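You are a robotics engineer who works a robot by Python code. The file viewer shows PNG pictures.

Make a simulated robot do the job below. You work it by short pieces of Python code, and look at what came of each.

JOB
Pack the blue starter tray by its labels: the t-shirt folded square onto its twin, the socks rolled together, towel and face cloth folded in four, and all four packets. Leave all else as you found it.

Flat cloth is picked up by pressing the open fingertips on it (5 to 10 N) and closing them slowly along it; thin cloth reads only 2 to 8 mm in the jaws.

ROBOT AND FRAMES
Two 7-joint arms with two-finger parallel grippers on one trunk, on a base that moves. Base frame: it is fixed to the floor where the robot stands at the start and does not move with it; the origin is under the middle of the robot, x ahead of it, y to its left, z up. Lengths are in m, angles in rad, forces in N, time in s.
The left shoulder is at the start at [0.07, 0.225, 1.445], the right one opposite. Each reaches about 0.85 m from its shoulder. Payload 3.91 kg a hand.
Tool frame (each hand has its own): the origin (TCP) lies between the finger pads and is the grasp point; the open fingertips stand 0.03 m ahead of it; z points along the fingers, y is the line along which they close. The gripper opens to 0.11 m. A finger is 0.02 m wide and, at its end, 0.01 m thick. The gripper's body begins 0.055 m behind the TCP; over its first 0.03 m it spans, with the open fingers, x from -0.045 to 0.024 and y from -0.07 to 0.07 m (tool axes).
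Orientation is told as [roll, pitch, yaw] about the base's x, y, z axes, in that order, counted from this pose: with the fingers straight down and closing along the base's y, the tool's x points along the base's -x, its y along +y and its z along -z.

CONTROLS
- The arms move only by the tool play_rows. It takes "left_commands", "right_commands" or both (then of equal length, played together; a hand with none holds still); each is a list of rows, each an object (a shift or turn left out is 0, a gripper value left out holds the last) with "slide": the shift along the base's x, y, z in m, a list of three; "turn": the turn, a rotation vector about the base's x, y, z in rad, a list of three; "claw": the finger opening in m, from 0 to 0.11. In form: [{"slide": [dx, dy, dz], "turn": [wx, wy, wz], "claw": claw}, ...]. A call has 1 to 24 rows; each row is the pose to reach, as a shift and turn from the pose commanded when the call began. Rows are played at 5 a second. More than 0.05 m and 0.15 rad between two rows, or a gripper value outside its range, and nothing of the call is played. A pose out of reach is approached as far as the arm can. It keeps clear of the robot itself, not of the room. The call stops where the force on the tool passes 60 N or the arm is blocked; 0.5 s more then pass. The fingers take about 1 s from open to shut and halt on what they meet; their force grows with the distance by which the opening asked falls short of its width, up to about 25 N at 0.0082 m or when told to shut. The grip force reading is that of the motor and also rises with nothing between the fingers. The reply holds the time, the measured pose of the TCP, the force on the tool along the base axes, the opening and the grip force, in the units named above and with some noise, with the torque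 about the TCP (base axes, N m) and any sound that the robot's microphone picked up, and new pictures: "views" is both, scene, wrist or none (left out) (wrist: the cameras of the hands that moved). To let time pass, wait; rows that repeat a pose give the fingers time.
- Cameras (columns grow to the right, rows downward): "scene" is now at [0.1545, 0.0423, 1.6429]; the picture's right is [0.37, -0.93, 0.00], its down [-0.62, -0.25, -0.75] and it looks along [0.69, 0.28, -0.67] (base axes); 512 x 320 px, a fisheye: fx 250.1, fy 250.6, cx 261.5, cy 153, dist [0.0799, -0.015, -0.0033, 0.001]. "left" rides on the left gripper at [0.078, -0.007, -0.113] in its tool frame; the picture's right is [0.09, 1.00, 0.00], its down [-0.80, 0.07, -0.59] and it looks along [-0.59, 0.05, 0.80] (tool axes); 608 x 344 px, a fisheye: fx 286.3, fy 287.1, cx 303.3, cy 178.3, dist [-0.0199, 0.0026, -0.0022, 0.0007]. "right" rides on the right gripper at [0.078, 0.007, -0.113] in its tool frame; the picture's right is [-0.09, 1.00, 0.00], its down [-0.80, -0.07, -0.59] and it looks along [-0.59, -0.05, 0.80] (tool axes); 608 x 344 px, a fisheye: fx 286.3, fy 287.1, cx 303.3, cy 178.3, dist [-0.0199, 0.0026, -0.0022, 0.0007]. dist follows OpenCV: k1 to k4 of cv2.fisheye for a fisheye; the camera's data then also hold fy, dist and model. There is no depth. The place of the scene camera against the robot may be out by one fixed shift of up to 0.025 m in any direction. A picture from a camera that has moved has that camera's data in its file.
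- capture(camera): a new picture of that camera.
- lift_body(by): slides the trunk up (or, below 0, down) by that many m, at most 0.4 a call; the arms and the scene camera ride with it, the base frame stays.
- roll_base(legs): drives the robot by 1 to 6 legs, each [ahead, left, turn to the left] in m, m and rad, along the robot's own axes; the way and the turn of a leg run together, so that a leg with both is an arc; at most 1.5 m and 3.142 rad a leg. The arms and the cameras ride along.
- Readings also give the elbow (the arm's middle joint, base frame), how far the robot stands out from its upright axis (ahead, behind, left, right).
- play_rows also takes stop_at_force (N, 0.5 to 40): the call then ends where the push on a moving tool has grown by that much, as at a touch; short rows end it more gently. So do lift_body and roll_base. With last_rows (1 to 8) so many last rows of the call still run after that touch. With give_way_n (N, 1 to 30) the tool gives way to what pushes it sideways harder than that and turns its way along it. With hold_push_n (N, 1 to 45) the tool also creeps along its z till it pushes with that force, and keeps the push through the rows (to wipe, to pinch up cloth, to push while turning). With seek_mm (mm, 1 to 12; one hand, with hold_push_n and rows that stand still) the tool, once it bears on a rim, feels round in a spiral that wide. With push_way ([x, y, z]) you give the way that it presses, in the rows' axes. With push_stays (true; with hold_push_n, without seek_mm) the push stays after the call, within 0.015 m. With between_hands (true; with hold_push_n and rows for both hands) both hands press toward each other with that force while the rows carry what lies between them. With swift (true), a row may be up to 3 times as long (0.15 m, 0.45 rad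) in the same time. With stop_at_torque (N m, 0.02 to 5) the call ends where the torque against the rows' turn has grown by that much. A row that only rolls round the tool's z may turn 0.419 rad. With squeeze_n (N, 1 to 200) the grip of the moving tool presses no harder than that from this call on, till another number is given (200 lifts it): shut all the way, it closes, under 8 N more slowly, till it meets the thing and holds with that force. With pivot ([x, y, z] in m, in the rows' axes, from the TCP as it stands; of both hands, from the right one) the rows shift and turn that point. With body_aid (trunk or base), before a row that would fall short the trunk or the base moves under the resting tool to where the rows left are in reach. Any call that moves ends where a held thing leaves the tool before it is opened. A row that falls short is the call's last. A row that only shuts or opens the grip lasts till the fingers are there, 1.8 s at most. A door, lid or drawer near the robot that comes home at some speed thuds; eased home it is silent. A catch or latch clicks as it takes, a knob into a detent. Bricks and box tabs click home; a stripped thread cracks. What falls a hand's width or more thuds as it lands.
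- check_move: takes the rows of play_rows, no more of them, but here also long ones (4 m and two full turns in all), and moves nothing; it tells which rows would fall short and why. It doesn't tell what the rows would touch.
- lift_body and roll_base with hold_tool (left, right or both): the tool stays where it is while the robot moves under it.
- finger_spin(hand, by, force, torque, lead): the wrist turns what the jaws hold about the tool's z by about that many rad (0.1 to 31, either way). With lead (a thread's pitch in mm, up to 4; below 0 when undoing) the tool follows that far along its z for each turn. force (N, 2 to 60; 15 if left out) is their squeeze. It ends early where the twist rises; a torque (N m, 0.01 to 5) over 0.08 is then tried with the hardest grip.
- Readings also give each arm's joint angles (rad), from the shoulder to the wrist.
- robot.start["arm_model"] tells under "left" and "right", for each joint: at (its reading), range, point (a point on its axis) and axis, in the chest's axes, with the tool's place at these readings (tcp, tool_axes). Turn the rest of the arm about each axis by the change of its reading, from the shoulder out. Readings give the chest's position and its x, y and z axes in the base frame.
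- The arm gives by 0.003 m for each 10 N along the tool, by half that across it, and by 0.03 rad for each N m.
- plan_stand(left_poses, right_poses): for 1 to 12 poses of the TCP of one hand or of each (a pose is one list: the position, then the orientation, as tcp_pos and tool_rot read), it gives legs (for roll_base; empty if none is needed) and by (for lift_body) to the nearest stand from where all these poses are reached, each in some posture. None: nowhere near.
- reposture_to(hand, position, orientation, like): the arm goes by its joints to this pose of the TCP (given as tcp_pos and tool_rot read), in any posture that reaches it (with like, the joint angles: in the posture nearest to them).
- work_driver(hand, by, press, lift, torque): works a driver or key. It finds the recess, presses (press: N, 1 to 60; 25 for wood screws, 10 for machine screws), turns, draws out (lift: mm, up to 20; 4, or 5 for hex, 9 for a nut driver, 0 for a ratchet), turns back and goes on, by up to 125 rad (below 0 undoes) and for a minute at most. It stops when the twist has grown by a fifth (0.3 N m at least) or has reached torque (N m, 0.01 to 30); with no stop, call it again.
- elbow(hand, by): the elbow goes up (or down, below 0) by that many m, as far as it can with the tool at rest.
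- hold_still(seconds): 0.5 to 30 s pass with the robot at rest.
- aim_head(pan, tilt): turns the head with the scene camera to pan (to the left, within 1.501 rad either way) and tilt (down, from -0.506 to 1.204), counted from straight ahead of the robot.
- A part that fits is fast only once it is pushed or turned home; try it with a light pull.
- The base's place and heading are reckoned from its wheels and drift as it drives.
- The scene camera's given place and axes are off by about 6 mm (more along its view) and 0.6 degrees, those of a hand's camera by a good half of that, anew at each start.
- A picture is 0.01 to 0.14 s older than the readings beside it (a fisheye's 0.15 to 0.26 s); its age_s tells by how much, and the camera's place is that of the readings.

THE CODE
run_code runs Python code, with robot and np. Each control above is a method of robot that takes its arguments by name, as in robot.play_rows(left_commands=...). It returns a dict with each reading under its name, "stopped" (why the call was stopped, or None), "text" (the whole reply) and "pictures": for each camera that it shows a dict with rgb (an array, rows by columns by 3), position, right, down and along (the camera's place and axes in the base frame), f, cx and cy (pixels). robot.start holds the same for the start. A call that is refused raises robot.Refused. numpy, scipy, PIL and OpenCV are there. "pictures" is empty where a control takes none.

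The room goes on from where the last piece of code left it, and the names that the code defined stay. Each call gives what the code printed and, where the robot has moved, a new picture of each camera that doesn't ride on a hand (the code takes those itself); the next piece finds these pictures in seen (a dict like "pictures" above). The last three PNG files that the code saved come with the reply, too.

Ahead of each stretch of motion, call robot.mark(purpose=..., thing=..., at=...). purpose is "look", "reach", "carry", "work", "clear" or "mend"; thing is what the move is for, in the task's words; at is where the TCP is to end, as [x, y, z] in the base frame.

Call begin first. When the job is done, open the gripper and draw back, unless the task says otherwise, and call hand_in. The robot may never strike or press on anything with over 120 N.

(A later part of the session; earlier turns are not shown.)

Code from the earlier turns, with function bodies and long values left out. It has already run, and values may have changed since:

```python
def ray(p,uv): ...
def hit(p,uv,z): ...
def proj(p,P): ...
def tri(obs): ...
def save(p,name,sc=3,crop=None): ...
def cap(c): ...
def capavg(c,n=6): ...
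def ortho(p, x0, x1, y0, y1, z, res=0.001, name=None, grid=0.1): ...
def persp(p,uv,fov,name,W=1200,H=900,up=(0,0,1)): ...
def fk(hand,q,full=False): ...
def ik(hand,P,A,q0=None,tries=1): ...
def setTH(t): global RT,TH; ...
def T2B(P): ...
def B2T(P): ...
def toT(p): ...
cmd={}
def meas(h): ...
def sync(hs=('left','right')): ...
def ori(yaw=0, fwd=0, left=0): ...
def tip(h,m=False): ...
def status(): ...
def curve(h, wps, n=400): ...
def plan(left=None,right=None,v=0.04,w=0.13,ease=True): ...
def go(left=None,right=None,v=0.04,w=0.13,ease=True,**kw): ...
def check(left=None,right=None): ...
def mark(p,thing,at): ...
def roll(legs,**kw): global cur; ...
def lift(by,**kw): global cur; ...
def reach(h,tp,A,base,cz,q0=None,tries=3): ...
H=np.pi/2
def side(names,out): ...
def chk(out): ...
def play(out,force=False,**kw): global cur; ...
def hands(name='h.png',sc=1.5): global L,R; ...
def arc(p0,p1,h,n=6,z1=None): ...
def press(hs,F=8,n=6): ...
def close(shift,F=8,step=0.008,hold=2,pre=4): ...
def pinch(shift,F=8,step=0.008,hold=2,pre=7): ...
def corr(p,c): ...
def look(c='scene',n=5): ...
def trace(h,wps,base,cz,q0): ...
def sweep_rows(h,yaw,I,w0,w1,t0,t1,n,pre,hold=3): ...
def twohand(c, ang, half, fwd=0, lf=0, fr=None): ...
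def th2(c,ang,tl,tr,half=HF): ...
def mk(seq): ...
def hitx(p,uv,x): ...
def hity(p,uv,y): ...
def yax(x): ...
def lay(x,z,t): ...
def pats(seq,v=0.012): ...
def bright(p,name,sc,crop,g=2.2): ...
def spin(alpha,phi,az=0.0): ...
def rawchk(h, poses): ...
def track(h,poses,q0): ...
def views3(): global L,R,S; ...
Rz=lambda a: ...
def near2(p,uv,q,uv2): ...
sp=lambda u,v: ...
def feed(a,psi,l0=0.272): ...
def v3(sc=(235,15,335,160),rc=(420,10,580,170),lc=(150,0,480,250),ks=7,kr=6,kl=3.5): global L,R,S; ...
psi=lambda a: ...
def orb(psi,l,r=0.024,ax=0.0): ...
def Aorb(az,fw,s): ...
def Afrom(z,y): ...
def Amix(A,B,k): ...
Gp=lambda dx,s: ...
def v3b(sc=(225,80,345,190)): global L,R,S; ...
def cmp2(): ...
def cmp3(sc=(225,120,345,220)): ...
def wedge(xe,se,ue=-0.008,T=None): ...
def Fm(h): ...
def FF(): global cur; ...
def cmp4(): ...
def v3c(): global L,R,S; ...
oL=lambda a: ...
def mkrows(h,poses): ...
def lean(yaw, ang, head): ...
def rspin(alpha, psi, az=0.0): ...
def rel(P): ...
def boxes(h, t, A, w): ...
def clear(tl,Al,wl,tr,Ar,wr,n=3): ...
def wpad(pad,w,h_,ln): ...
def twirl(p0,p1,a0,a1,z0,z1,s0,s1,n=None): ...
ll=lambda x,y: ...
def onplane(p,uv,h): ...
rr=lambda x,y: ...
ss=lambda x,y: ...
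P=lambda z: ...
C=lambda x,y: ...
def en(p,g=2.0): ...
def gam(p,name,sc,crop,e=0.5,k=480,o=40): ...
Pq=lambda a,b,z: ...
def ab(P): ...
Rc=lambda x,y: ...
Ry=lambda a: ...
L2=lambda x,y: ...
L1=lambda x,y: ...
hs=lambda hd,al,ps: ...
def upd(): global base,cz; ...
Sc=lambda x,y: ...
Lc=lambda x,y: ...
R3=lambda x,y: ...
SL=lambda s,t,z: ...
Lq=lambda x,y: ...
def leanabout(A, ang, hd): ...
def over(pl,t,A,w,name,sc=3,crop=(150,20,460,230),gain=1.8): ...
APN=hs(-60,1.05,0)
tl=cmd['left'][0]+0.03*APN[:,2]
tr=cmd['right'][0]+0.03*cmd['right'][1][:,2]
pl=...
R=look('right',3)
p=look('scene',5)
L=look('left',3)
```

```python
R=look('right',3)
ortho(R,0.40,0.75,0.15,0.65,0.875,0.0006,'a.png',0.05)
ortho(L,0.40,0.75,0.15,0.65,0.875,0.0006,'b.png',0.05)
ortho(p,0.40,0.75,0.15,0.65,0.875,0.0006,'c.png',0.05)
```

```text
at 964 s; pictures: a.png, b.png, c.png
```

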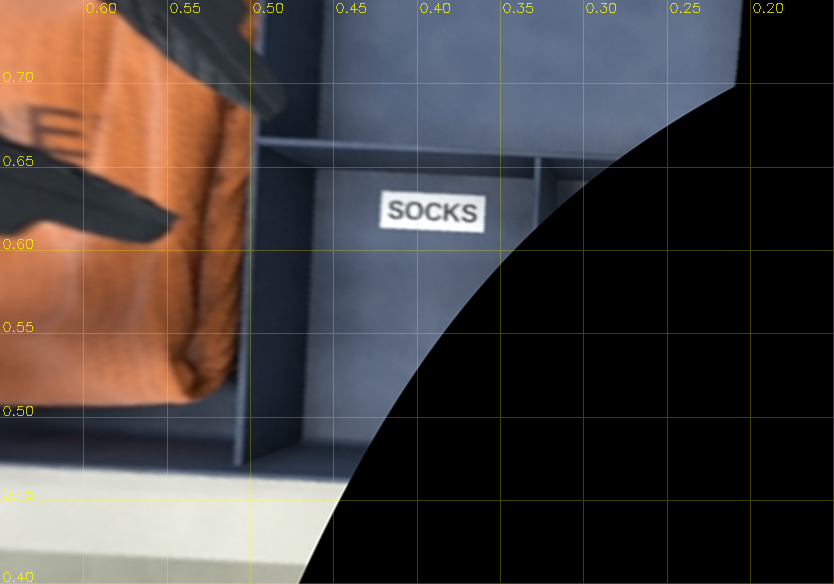

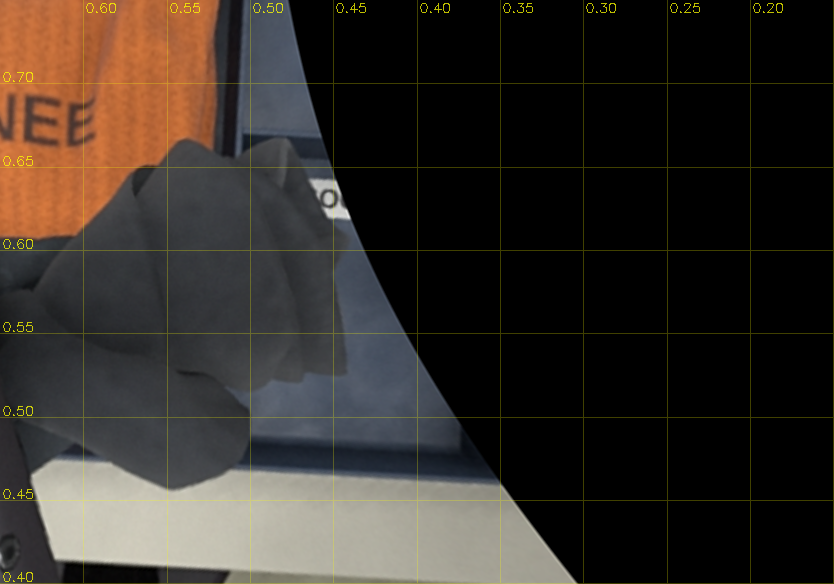

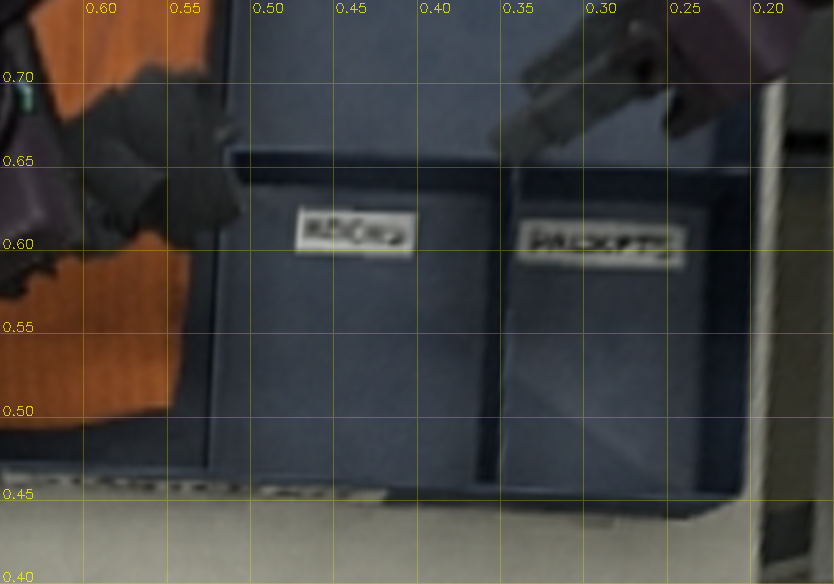

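```python
def handpts(t,A,w):
    pts=[];lab=[]
    tcp=t-0.03*A[:,2]
    for s in (-1,1):
        for z in np.linspace(0.03,-0.055,18):
            th=0.010 if z>0.008 else 0.018
            for x in (-0.011,0,0.011):
                for y in (w/2,w/2+th):
                    pts.append(tcp+A@np.array([x,s*y,z])); lab.append('f%d'%s)
    for z in (-0.055,-0.07,-0.085):
        for x in np.linspace(-0.045,0.024,8):
            for y in np.linspace(-0.07,0.07,15):
                pts.append(tcp+A@np.array([x,y,z])); lab.append('b')
    return np.array(pts),np.array(lab)
def segd(P,a,b,ztop):
    a=np.array(a);b=np.array(b);d=b-a
    s=np.clip(((P[:,:2]-a)@d)/(d@d),0,1)
    dh=np.linalg.norm(P[:,:2]-(a+s[:,None]*d),axis=1)-0.002
    return np.hypot(np.maximum(dh,0),np.maximum(P[:,2]-ztop,0))
walls={'near':((0.457,0.2),(0.487,0.85),0.876),'shirt':((0.47,0.511),(0.885,0.492),0.872),'mid':((0.664,0.50),(0.651,0.2),0.872),'sp':((0.462,0.338),(0.657,0.329),0.872)}
def wallclear(t,A,w):
    P,lab=handpts(np.array(t),A,w); out={}
    for k,(a,b,z) in walls.items():
        d=segd(P,a,b,z); out[k]=(round(d.min(),4),lab[d.argmin()])
    out['zmin']=round(P[:,2].min(),4)
    return out
for ln in (0.2,0.3,0.4):
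  for al in (1.1,1.2):
    A=leanabout(hs(-92.5,al,0),ln,-2.5)
    print(ln,al,A[:,2].round(2),wallclear((0.532,0.458,0.843),A,0.046))
```

```text
0.2 1.1 [ 0.16 -0.46 -0.87] {'near': (np.float64(0.0106), np.str_('b')), 'shirt': (np.float64(0.0147), np.str_('f1')), 'mid': (np.float64(0.0862), np.str_('b')), 'sp': (np.float64(0.1112), np.str_('f1')), 'zmin': np.float64(0.8316)}
0.2 1.2 [ 0.17 -0.37 -0.91] {'near': (np.float64(0.0123), np.str_('f1')), 'shirt': (np.float64(0.0202), np.str_('f1')), 'mid': (np.float64(0.0892), np.str_('b')), 'sp': (np.float64(0.1108), np.str_('f1')), 'zmin': np.float64(0.8325)}
0.3 1.1 [ 0.24 -0.46 -0.85] {'near': (np.float64(0.0051), np.str_('b')), 'shirt': (np.float64(0.0124), np.str_('f1')), 'mid': (np.float64(0.094), np.str_('f-1')), 'sp': (np.float64(0.1112), np.str_('f1')), 'zmin': np.float64(0.8285)}
0.3 1.2 [ 0.26 -0.37 -0.89] {'near': (np.float64(0.0076), np.str_('f1')), 'shirt': (np.float64(0.0183), np.str_('f1')), 'mid': (np.float64(0.0946), np.str_('f-1')), 'sp': (np.float64(0.1108), np.str_('f1')), 'zmin': np.float64(0.8294)}
0.4 1.1 [ 0.33 -0.47 -0.82] {'near': (np.float64(0.0023), np.str_('f1')), 'shirt': (np.float64(0.0097), np.str_('f1')), 'mid': (np.float64(0.0957), np.str_('f-1')), 'sp': (np.float64(0.1112), np.str_('f1')), 'zmin': np.float64(0.8256)}
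0.4 1.2 [ 0.35 -0.38 -0.86] {'near': (np.float64(0.0026), np.str_('f1')), 'shirt': (np.float64(0.0161), np.str_('f1')), 'mid': (np.float64(0.0961), np.str_('f-1')), 'sp': (np.float64(0.1108), np.str_('f1')), 'zmin': np.float64(0.8265)}
at 964 s; pictures: none, as the robot has not moved
```

```python
APL=leanabout(hs(-92.5,1.15,0),0.3,-2.5)
TPL=np.array([0.535,0.457,0.842])
print(wallclear(TPL,APL,0.046))
pl=plan(left=[(np.array([0.545,0.50,0.97]),leanabout(hs(-86,1.12,0),0.2,-2.5),None),(TPL+[0,0,0.06],APL,None)],
        right=[(np.array([0.57,0.335,0.99]),hs(90,1.05,3.4),None),(np.array([0.535,0.30,0.96]),hs(90,1.0,np.pi),None)],v=0.03,w=0.1)
print(chk(pl),len(pl['left']))
print(clear(TPL,APL,0.046,np.array([0.535,0.30,0.96]),hs(90,1.0,np.pi),0.03,3))
mark('carry','rolled socks',TPL)
play(pl); status()
L=look('left',3); R=look('right',3); p=look('scene',3)
save(L,'b.png',2); gam(R,'c.png',2,None); save(p,'a.png',5,(220,90,400,230))
```

```text
{'near': (np.float64(0.0078), np.str_('b')), 'shirt': (np.float64(0.0157), np.str_('f1')), 'mid': (np.float64(0.0913), np.str_('f-1')), 'sp': (np.float64(0.1101), np.str_('f1')), 'zmin': np.float64(0.828)}
every row is in reach 7
[(0.12, 'Lcam', 'Rf1'), (0.129, 'Lcam', 'Rf2'), (0.14, 'Lcam', 'Rbody')]
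left tip [0.5342 0.4562 0.9017] z [ 0.25 -0.42 -0.87] y [-0.95  0.04 -0.3 ] w 0.0168 gf 18.6 F [-0.6  1.1 -1.7] elb [0.54 0.83 1.3 ] q [ 1.47  0.1  -2.12  1.83 -0.59 -0.52 -1.73]
right tip [0.5343 0.2989 0.9596] z [ 0.    0.54 -0.84] y [-1.  0. -0.] w 0.0308 gf 0.1 F [-1.9 -0.5  1.5] elb [0.28 0.07 1.33] q [ 1.59  1.5  -2.03  1.94 -0.93  0.37  0.43]
base [0.168 0.589] -0.004 chest z 1.342 t 965.7 stopped None
EXTRA ["left joints allow a turn about the tool's z of: [1.745, -6.283]", "right joints allow a turn about the tool's z of: [2.443, -3.316]"]
at 967 s; pictures: scene, b.png, c.png, a.png
```

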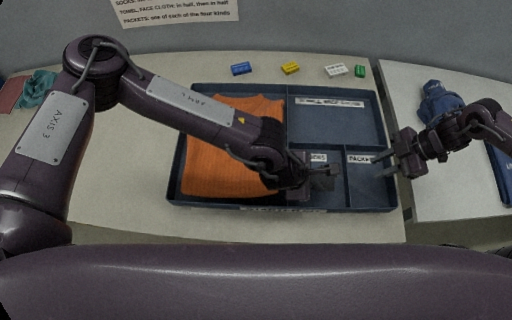

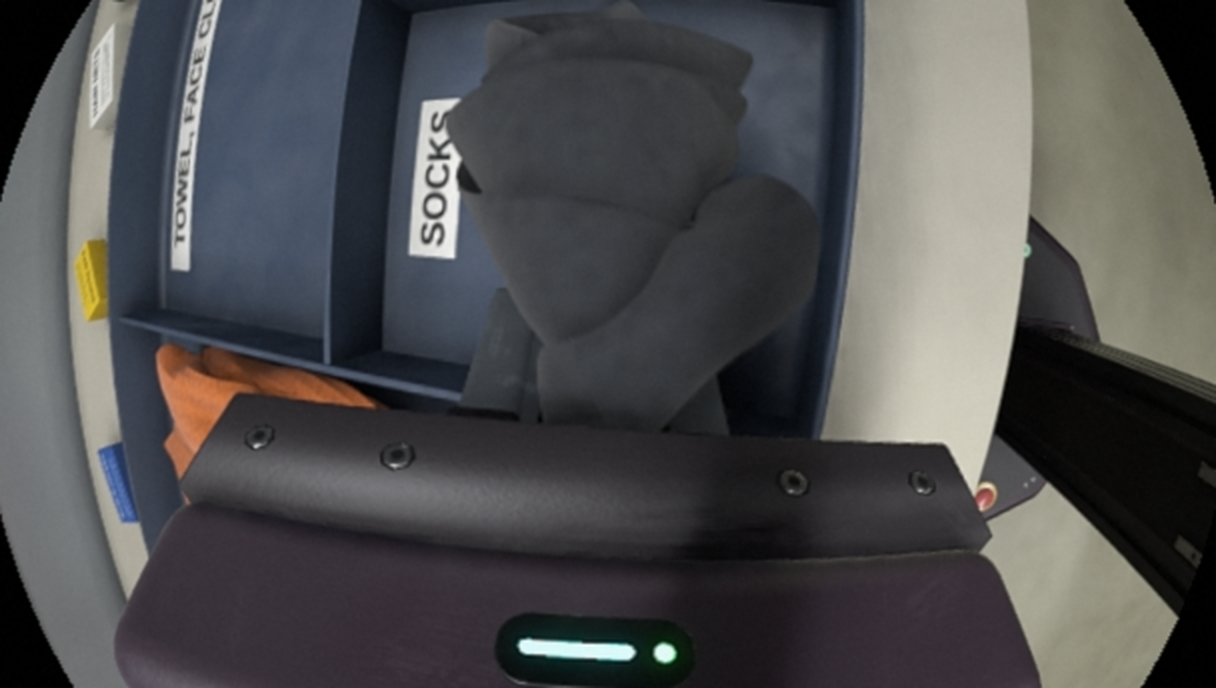

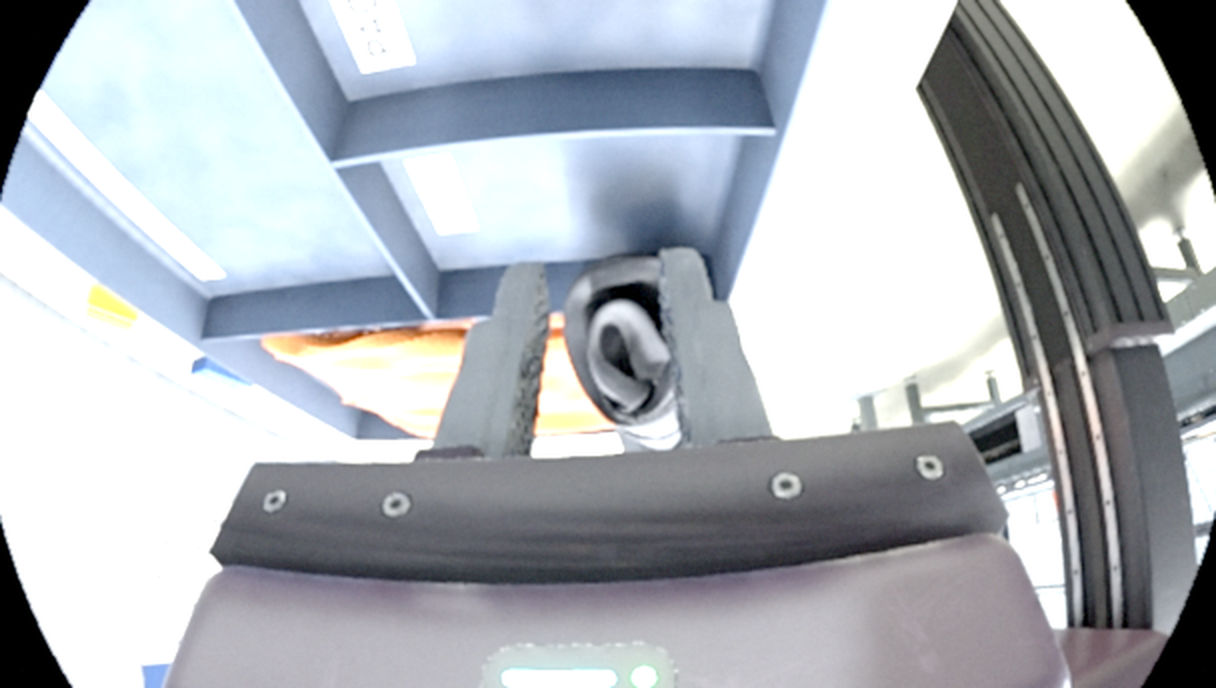

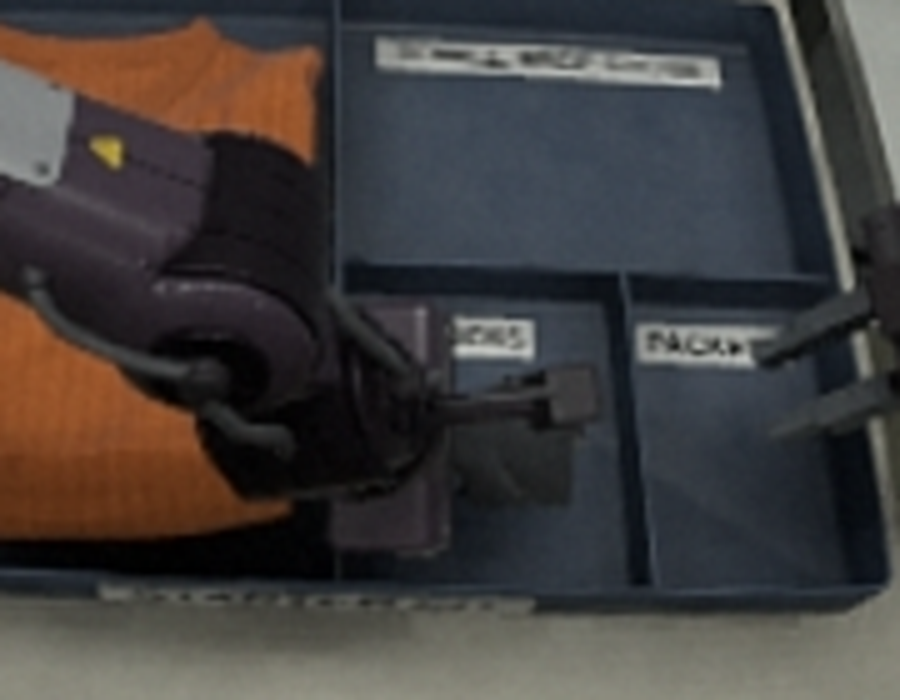

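```python
TPL=np.array([0.534,0.449,0.842])
print(wallclear(TPL,APL,0.046))
go(left=[(TPL,APL,None)],v=0.015,stop_at_force=7)
status()
L=look('left',3); R=look('right',3); p=look('scene',3)
save(L,'b.png',2); gam(R,'c.png',5,(230,40,420,200)); save(p,'a.png',5,(220,90,400,230))
```

```text
{'near': (np.float64(0.0078), np.str_('b')), 'shirt': (np.float64(0.0162), np.str_('b')), 'mid': (np.float64(0.0917), np.str_('b')), 'sp': (np.float64(0.1021), np.str_('f1')), 'zmin': np.float64(0.828)}
left tip [0.5335 0.4474 0.8422] z [ 0.25 -0.42 -0.87] y [-0.95  0.04 -0.3 ] w 0.0168 gf 18.2 F [0.9 2.  0.9] elb [0.53 0.81 1.26] q [ 1.35  0.03 -2.21  1.66 -0.45 -0.52 -1.83]
right tip [0.5345 0.2984 0.9597] z [ 0.    0.54 -0.84] y [-1.  0. -0.] w 0.0308 gf 0.0 F [-1.3 -0.6  0.6] elb [0.28 0.07 1.33] q [ 1.59  1.5  -2.03  1.94 -0.93  0.37  0.43]
base [0.168 0.589] -0.004 chest z 1.342 t 970.0 stopped None
EXTRA ["left joints allow a turn about the tool's z of: [1.571, -5.585]"]
at 971 s; pictures: scene, b.png, c.png, a.png
```

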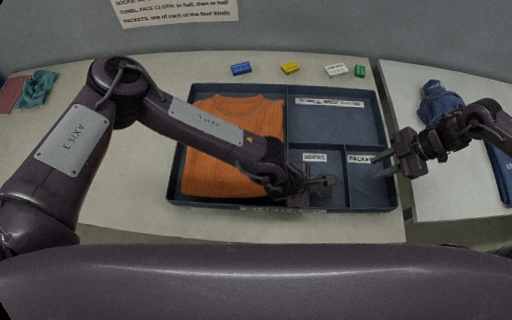

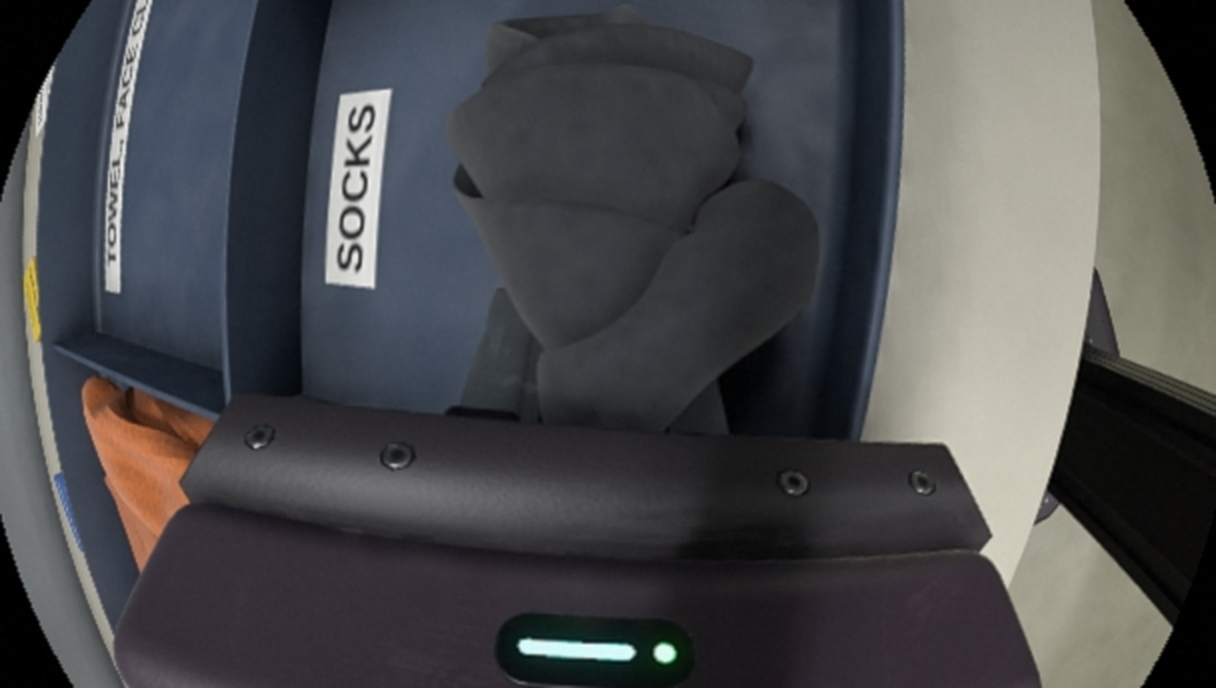

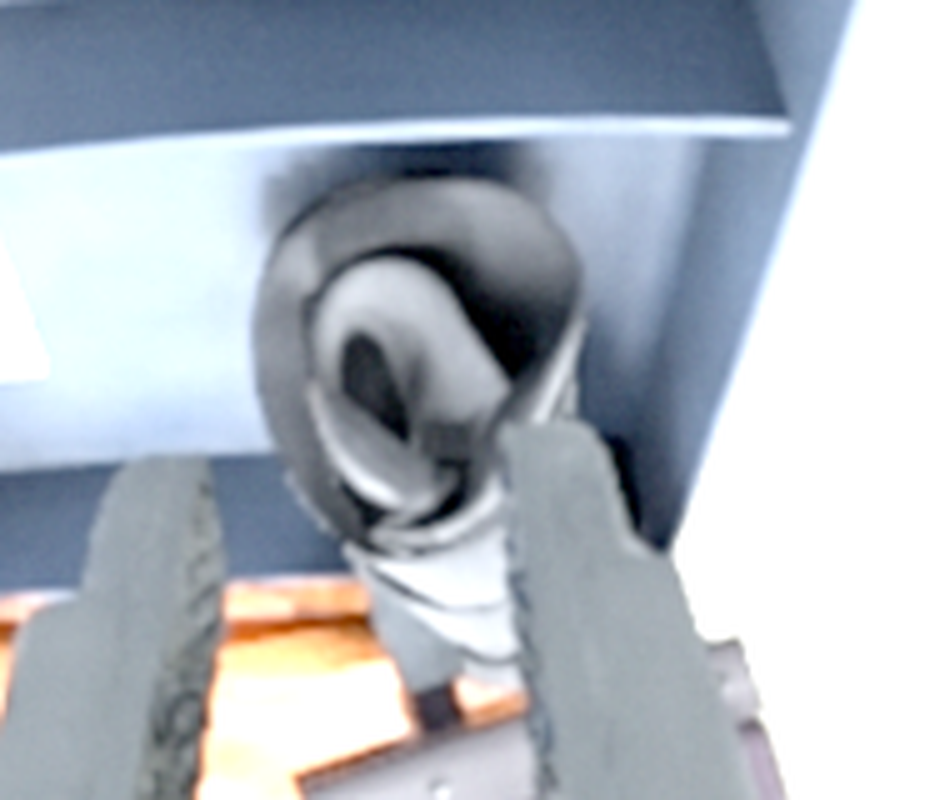

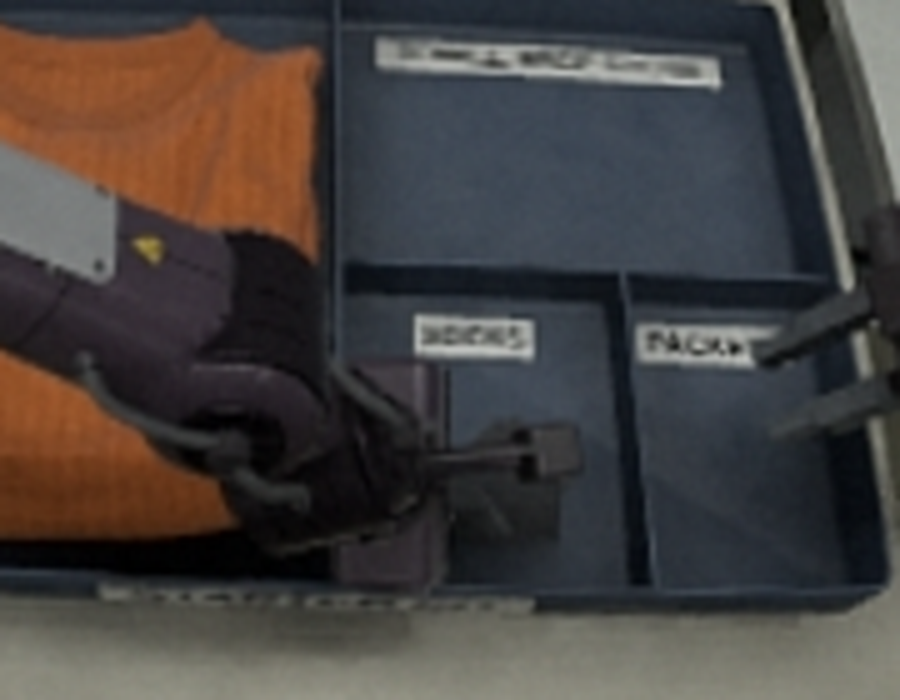

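```python
mark('clear','rolled socks',TPL)
play({'left':[(cmd['left'][0]+np.array([-0.001,0,-0.001]),APL,c) for c in (0.022,0.028,0.034,0.040,0.046)]},force=True)
status()
L=look('left',3); R=look('right',3); p=look('scene',3)
save(L,'b.png',2); gam(R,'c.png',5,(230,40,420,200)); save(p,'a.png',5,(220,90,400,230))
```

```text
left tip [0.5319 0.448  0.8407] z [ 0.25 -0.42 -0.87] y [-0.96  0.04 -0.29] w 0.0456 gf 0.1 F [1.3 2.5 0.6] elb [0.53 0.81 1.26] q [ 1.35  0.03 -2.21  1.66 -0.46 -0.52 -1.82]
right tip [0.5344 0.2984 0.9597] z [ 0.    0.54 -0.84] y [-1.  0. -0.] w 0.0308 gf 0.0 F [-1.2 -0.7  0.6] elb [0.28 0.07 1.33] q [ 1.59  1.5  -2.03  1.94 -0.93  0.37  0.43]
base [0.168 0.589] -0.004 chest z 1.342 t 972.3 stopped None
EXTRA ["left joints allow a turn about the tool's z of: [1.571, -5.585]"]
at 973 s; pictures: scene, b.png, c.png, a.png
```

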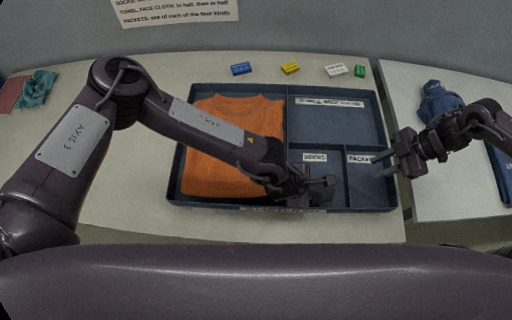

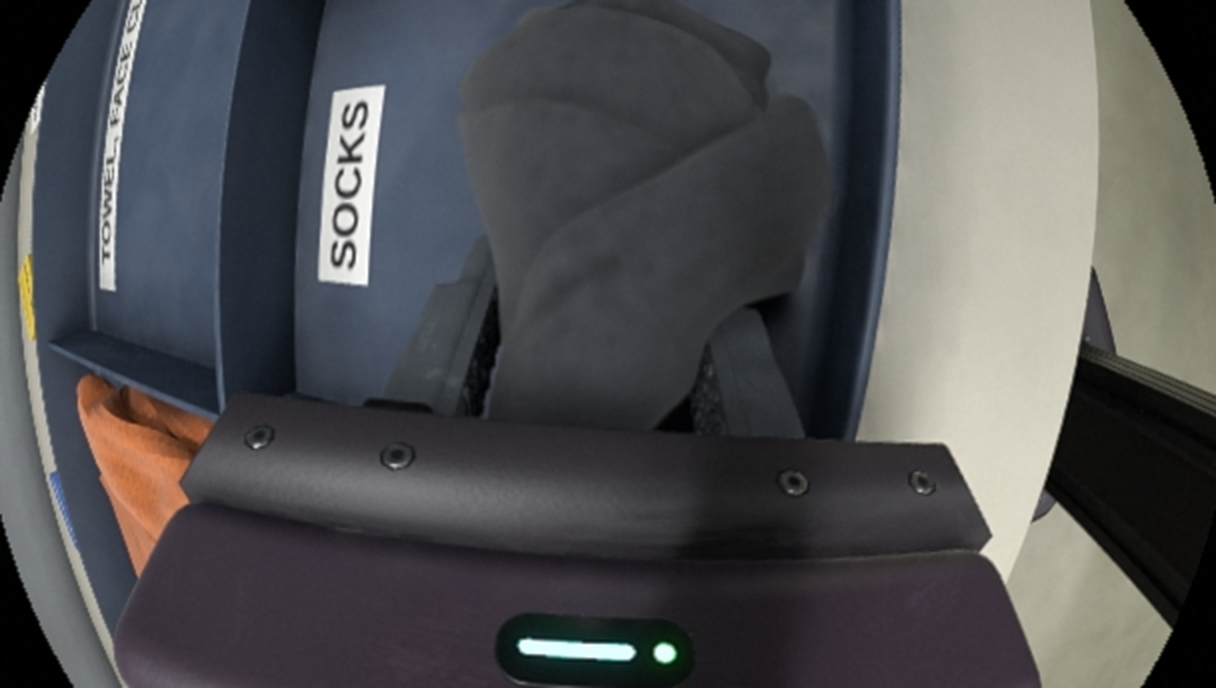

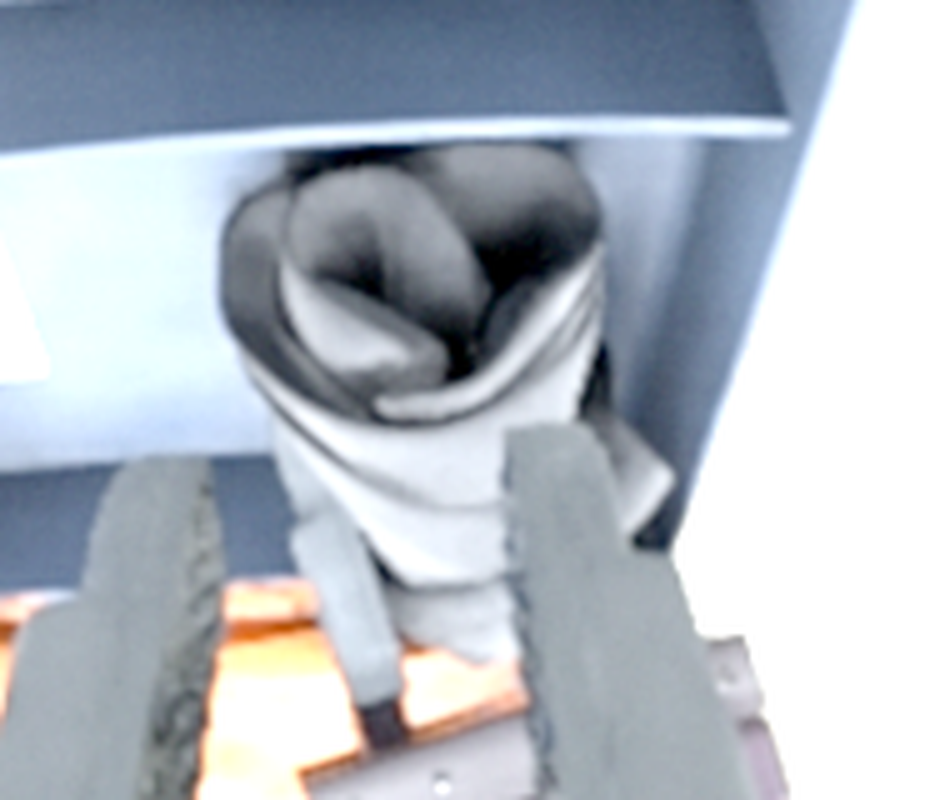

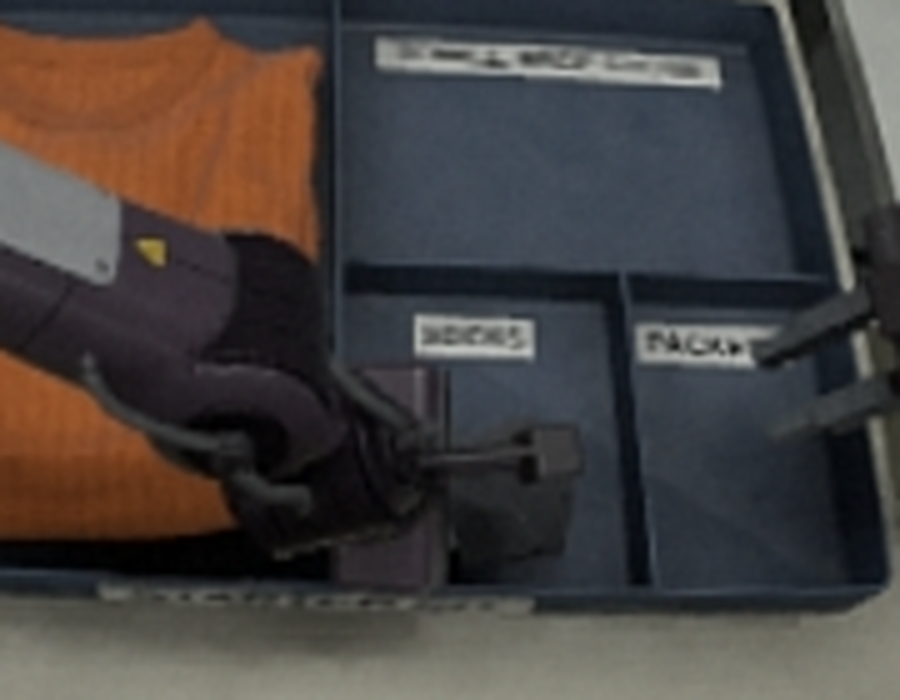

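```python
t=TPL+np.array([-0.001,0,-0.001])
W=[(t+[0.008,0.008,0.005],APL,0.062),(t+[0.005,0.022,0.018],APL,0.064),(t+[0.0,0.036,0.045],APL,0.064),(t+[0.0,0.045,0.085],APL,0.064)]
for w_ in W: print(wallclear(w_[0],APL,w_[2]))
mark('clear','rolled socks',W[-1][0])
go(left=W,v=0.014)
status()
L=look('left',3); R=look('right',3); p=look('scene',3)
gam(L,'b.png',2,None); gam(R,'c.png',5,(230,40,420,200)); save(p,'a.png',5,(220,90,400,230))
```

```text
{'near': (np.float64(0.0089), np.str_('b')), 'shirt': (np.float64(0.0161), np.str_('f1')), 'mid': (np.float64(0.0779), np.str_('f-1')), 'sp': (np.float64(0.1104), np.str_('f1')), 'zmin': np.float64(0.8296)}
{'near': (np.float64(0.0084), np.str_('f1')), 'shirt': (np.float64(0.009), np.str_('f1')), 'mid': (np.float64(0.0812), np.str_('f-1')), 'sp': (np.float64(0.1242), np.str_('f1')), 'zmin': np.float64(0.8423)}
{'near': (np.float64(0.0148), np.str_('f1')), 'shirt': (np.float64(0.0092), np.str_('f1')), 'mid': (np.float64(0.0895), np.str_('f-1')), 'sp': (np.float64(0.1381), np.str_('f1')), 'zmin': np.float64(0.8693)}
{'near': (np.float64(0.0397), np.str_('f1')), 'shirt': (np.float64(0.0374), np.str_('f1')), 'mid': (np.float64(0.107), np.str_('f-1')), 'sp': (np.float64(0.154), np.str_('f1')), 'zmin': np.float64(0.9093)}
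left tip [0.5322 0.493  0.926 ] z [ 0.26 -0.42 -0.87] y [-0.95  0.04 -0.3 ] w 0.0636 gf 0.0 F [-1.3 -0.2  1.3] elb [0.54 0.86 1.32] q [ 1.55  0.22 -2.13  1.98 -0.59 -0.52 -1.72]
right tip [0.5344 0.2985 0.9597] z [ 0.    0.54 -0.84] y [-1.  0. -0.] w 0.0308 gf 0.1 F [-1.1 -1.   0.4] elb [0.28 0.07 1.33] q [ 1.59  1.5  -2.03  1.93 -0.93  0.37  0.43]
base [0.168 0.589] -0.004 chest z 1.342 t 975.4 stopped None
EXTRA ["left joints allow a turn about the tool's z of: [1.745, -6.283]"]
at 975 s; pictures: scene, b.png, c.png, a.png
```

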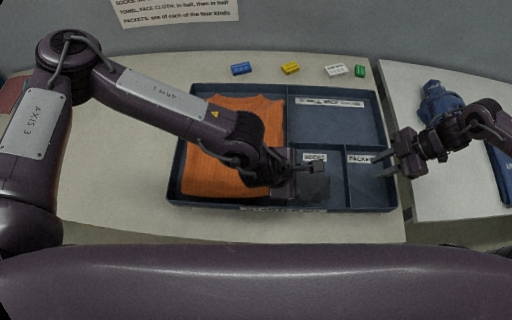

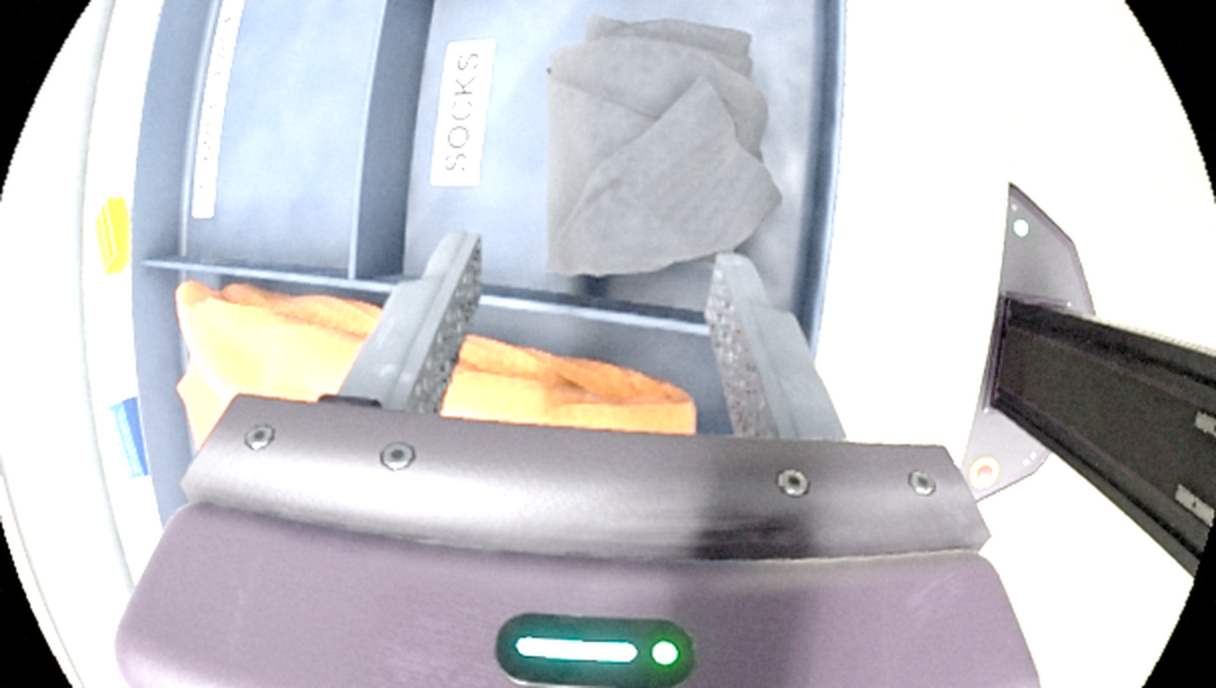

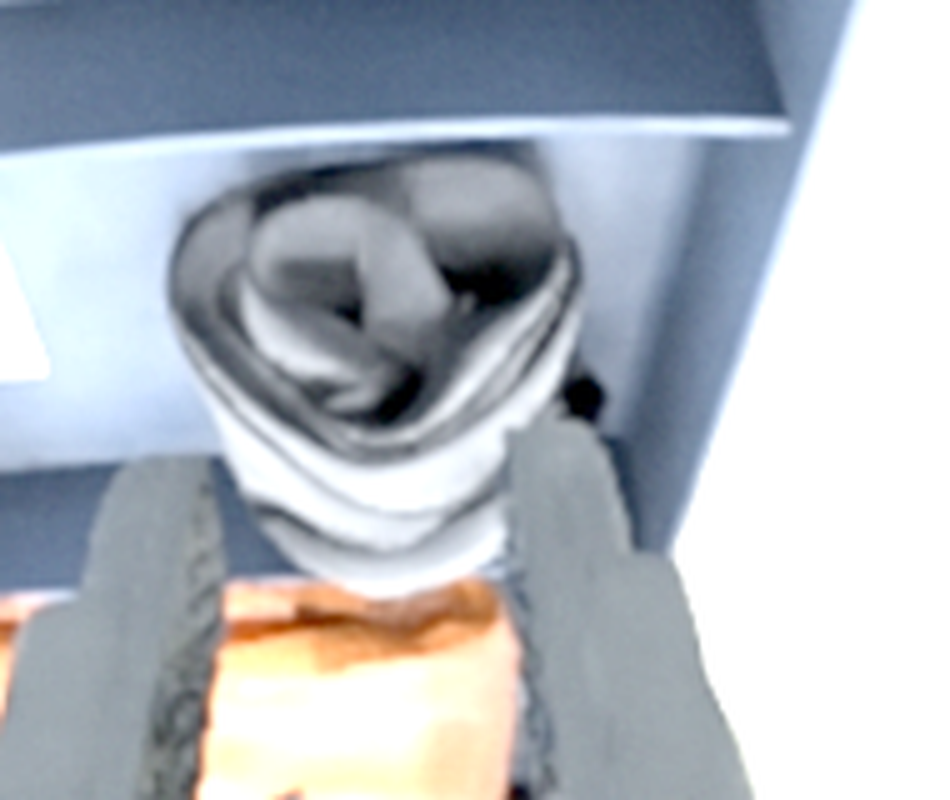

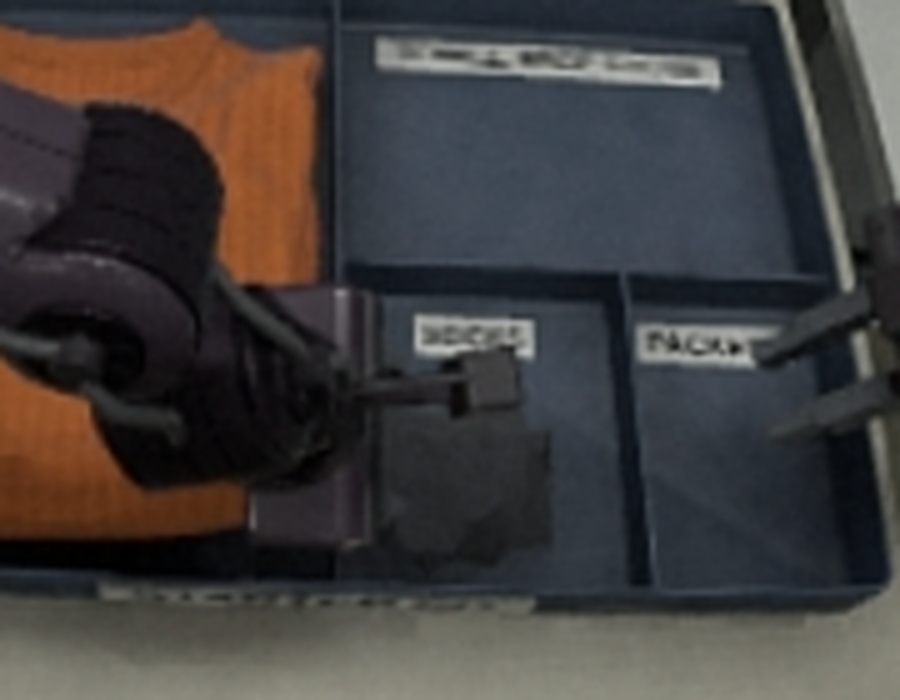

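```python
pl=plan(left=[(np.array([0.54,0.58,1.0]),ori(1.1,0.2,-0.35),0.06),(np.array([0.58,0.82,1.03]),ori(0.0,0.25,-0.25),0.05)],
        right=[(np.array([0.55,0.30,1.0]),ori(H,0.1,0.45),0.04),(np.array([0.58,0.33,1.03]),ori(H,0.2,0.3),0.05)],v=0.045,w=0.14)
print(chk(pl),len(pl['left']))
mark('clear','rolled socks',np.array([0.58,0.82,1.03]))
play(pl); status()
p=look('scene',5); gam(p,'a.png',6,(160,70,410,230),e=0.6,k=420,o=20)
```

```text
left hand would fall short: row 9, 10, 11, 12 (row 9: joint 3, 7 at its end (1 is at the shoulder); short by 0.019 m and 0.087 rad; another posture of the arm reaches the last pose; with body_aid the robot looks for a place from which the rows are in reach) 12
Traceback (most recent call last):
  File "code323", line 5, in <module>
    play(pl); status()
    ~~~~^^^^
  File "code15", line 14, in play
    if 'every row is in reach' not in t: raise RuntimeError(t)
                                         ^^^^^^^^^^^^^^^^^^^^^
RuntimeError: left hand would fall short: row 9, 10, 11, 12 (row 9: joint 3, 7 at its end (1 is at the shoulder); short by 0.019 m and 0.087 rad; another posture of the arm reaches the last pose; with body_aid the robot looks for a place from which the rows are in reach)
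at 975 s; pictures: scene
```

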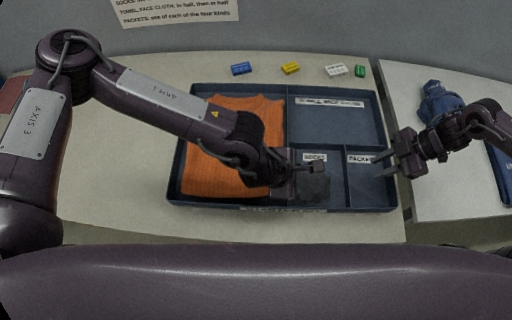

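```python
pl=plan(left=[(np.array([0.54,0.58,1.0]),ori(2.0,0.2,-0.35),0.06),(np.array([0.58,0.82,1.03]),ori(np.pi,0.25,-0.25),0.05)],
        right=[(np.array([0.55,0.30,1.0]),ori(H,0.1,0.45),0.04),(np.array([0.58,0.33,1.03]),ori(H,0.2,0.3),0.05)],v=0.045,w=0.14)
print(chk(pl),len(pl['left']))
mark('clear','rolled socks',np.array([0.58,0.82,1.03]))
play(pl); status()
p=look('scene',5); gam(p,'a.png',6,(160,70,410,230),e=0.6,k=420,o=20)
```

```text
every row is in reach 13
left tip [0.5793 0.8197 1.03  ] z [ 0.24 -0.24 -0.94] y [-0.03 -0.97  0.24] w 0.0503 gf 0.0 F [-1.   1.8  1.6] elb [0.32 1.1  1.35] q [ 1.78  1.37 -1.94  2.26 -1.06 -0.1  -0.72]
right tip [0.5791 0.3294 1.03  ] z [ 0.19  0.29 -0.94] y [-0.98  0.03 -0.19] w 0.0495 gf 0.0 F [-1.9 -1.   1.1] elb [0.3  0.07 1.35] q [ 1.71  1.44 -1.87  2.18 -1.09  0.02  0.72]
base [0.168 0.589] -0.004 chest z 1.3447 t 978.8 stopped None
EXTRA ["left joints allow a turn about the tool's z of: [2.269, -3.665]", "right joints allow a turn about the tool's z of: [2.269, -3.665]"]
at 979 s; pictures: scene, a.png
```

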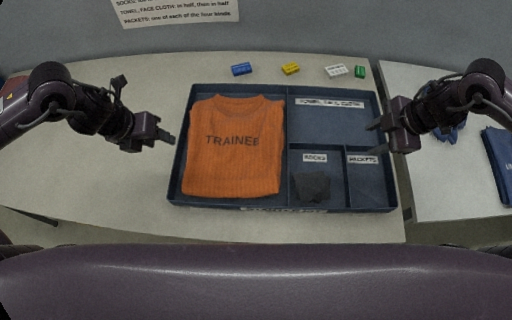

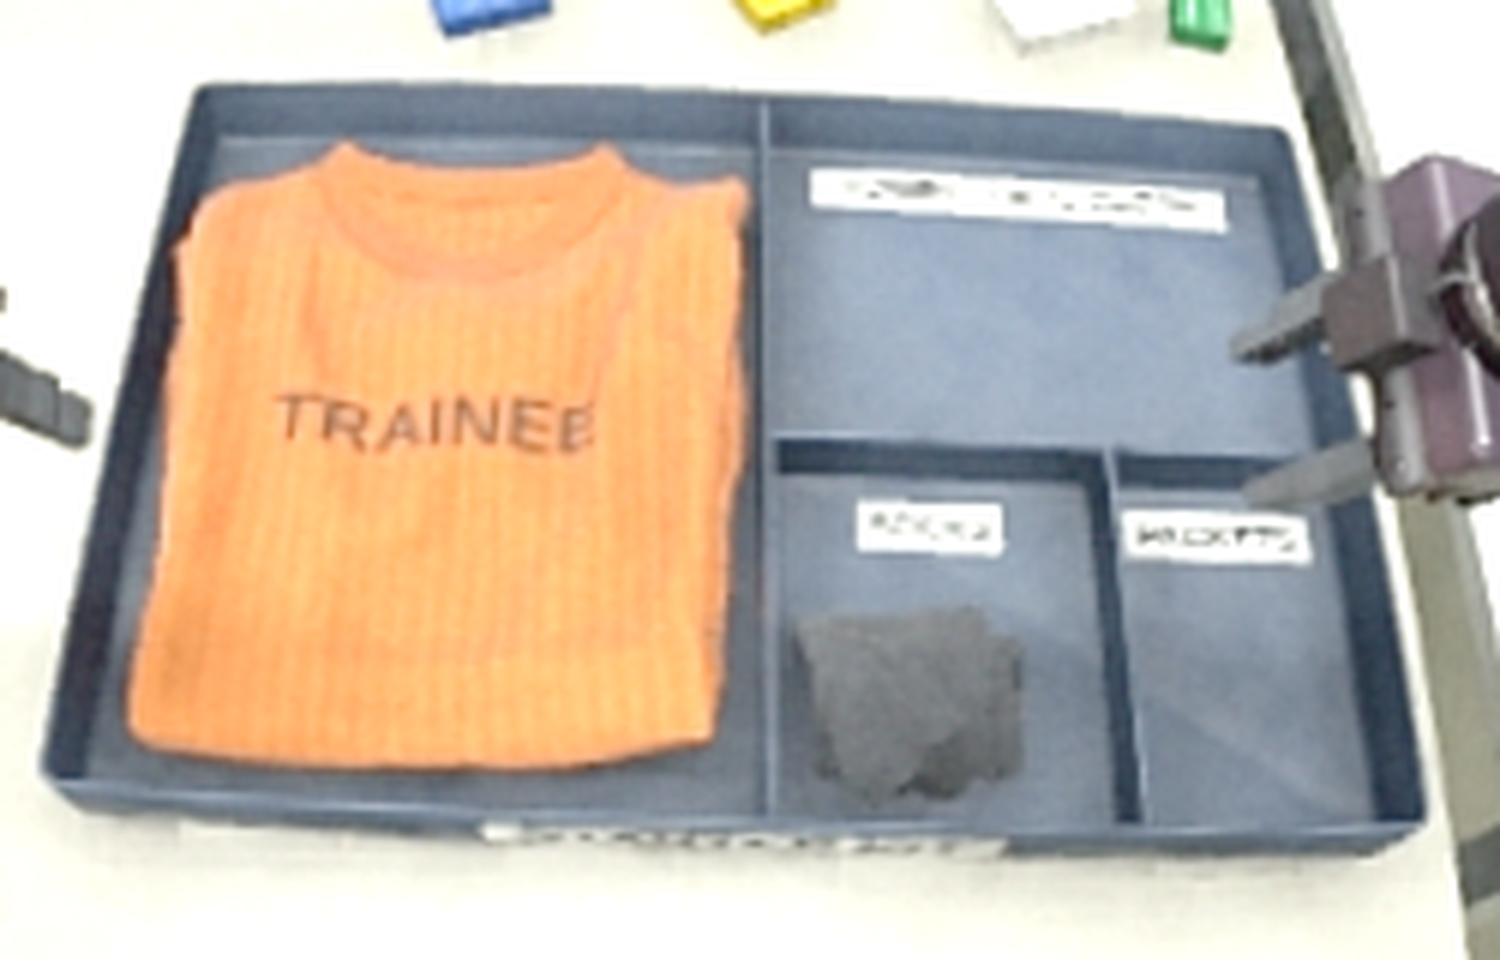

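```python
mark('reach','towel',np.array([0.74,1.85,1.03]))
roll([[0.155,1.04,0.0]])
upd(); status()
p=look('scene',6); L=look('left',3); R=look('right',3)
ortho(p,0.38,1.2,1.3,2.3,0.825,0.001,'a.png',0.05)
save(p,'c.png',3); save(L,'b.png',2)
```

```text
left tip [0.7466 1.8604 1.0298] z [ 0.24 -0.25 -0.94] y [-0.06 -0.97  0.24] w 0.0503 gf 0.0 F [-2.2  1.  -0.2] elb [0.49 2.15 1.35] q [ 1.78  1.37 -1.94  2.26 -1.06 -0.1  -0.72]
right tip [0.7356 1.3703 1.0304] z [ 0.2   0.29 -0.94] y [-0.98  0.05 -0.19] w 0.0495 gf 0.1 F [-1.7  0.1 -0.4] elb [0.45 1.12 1.35] q [ 1.71  1.44 -1.87  2.18 -1.09  0.02  0.72]
base [0.333 1.638] -0.025 chest z 1.3448 t 984.4 stopped None
at 984 s; pictures: scene, a.png, c.png, b.png
```

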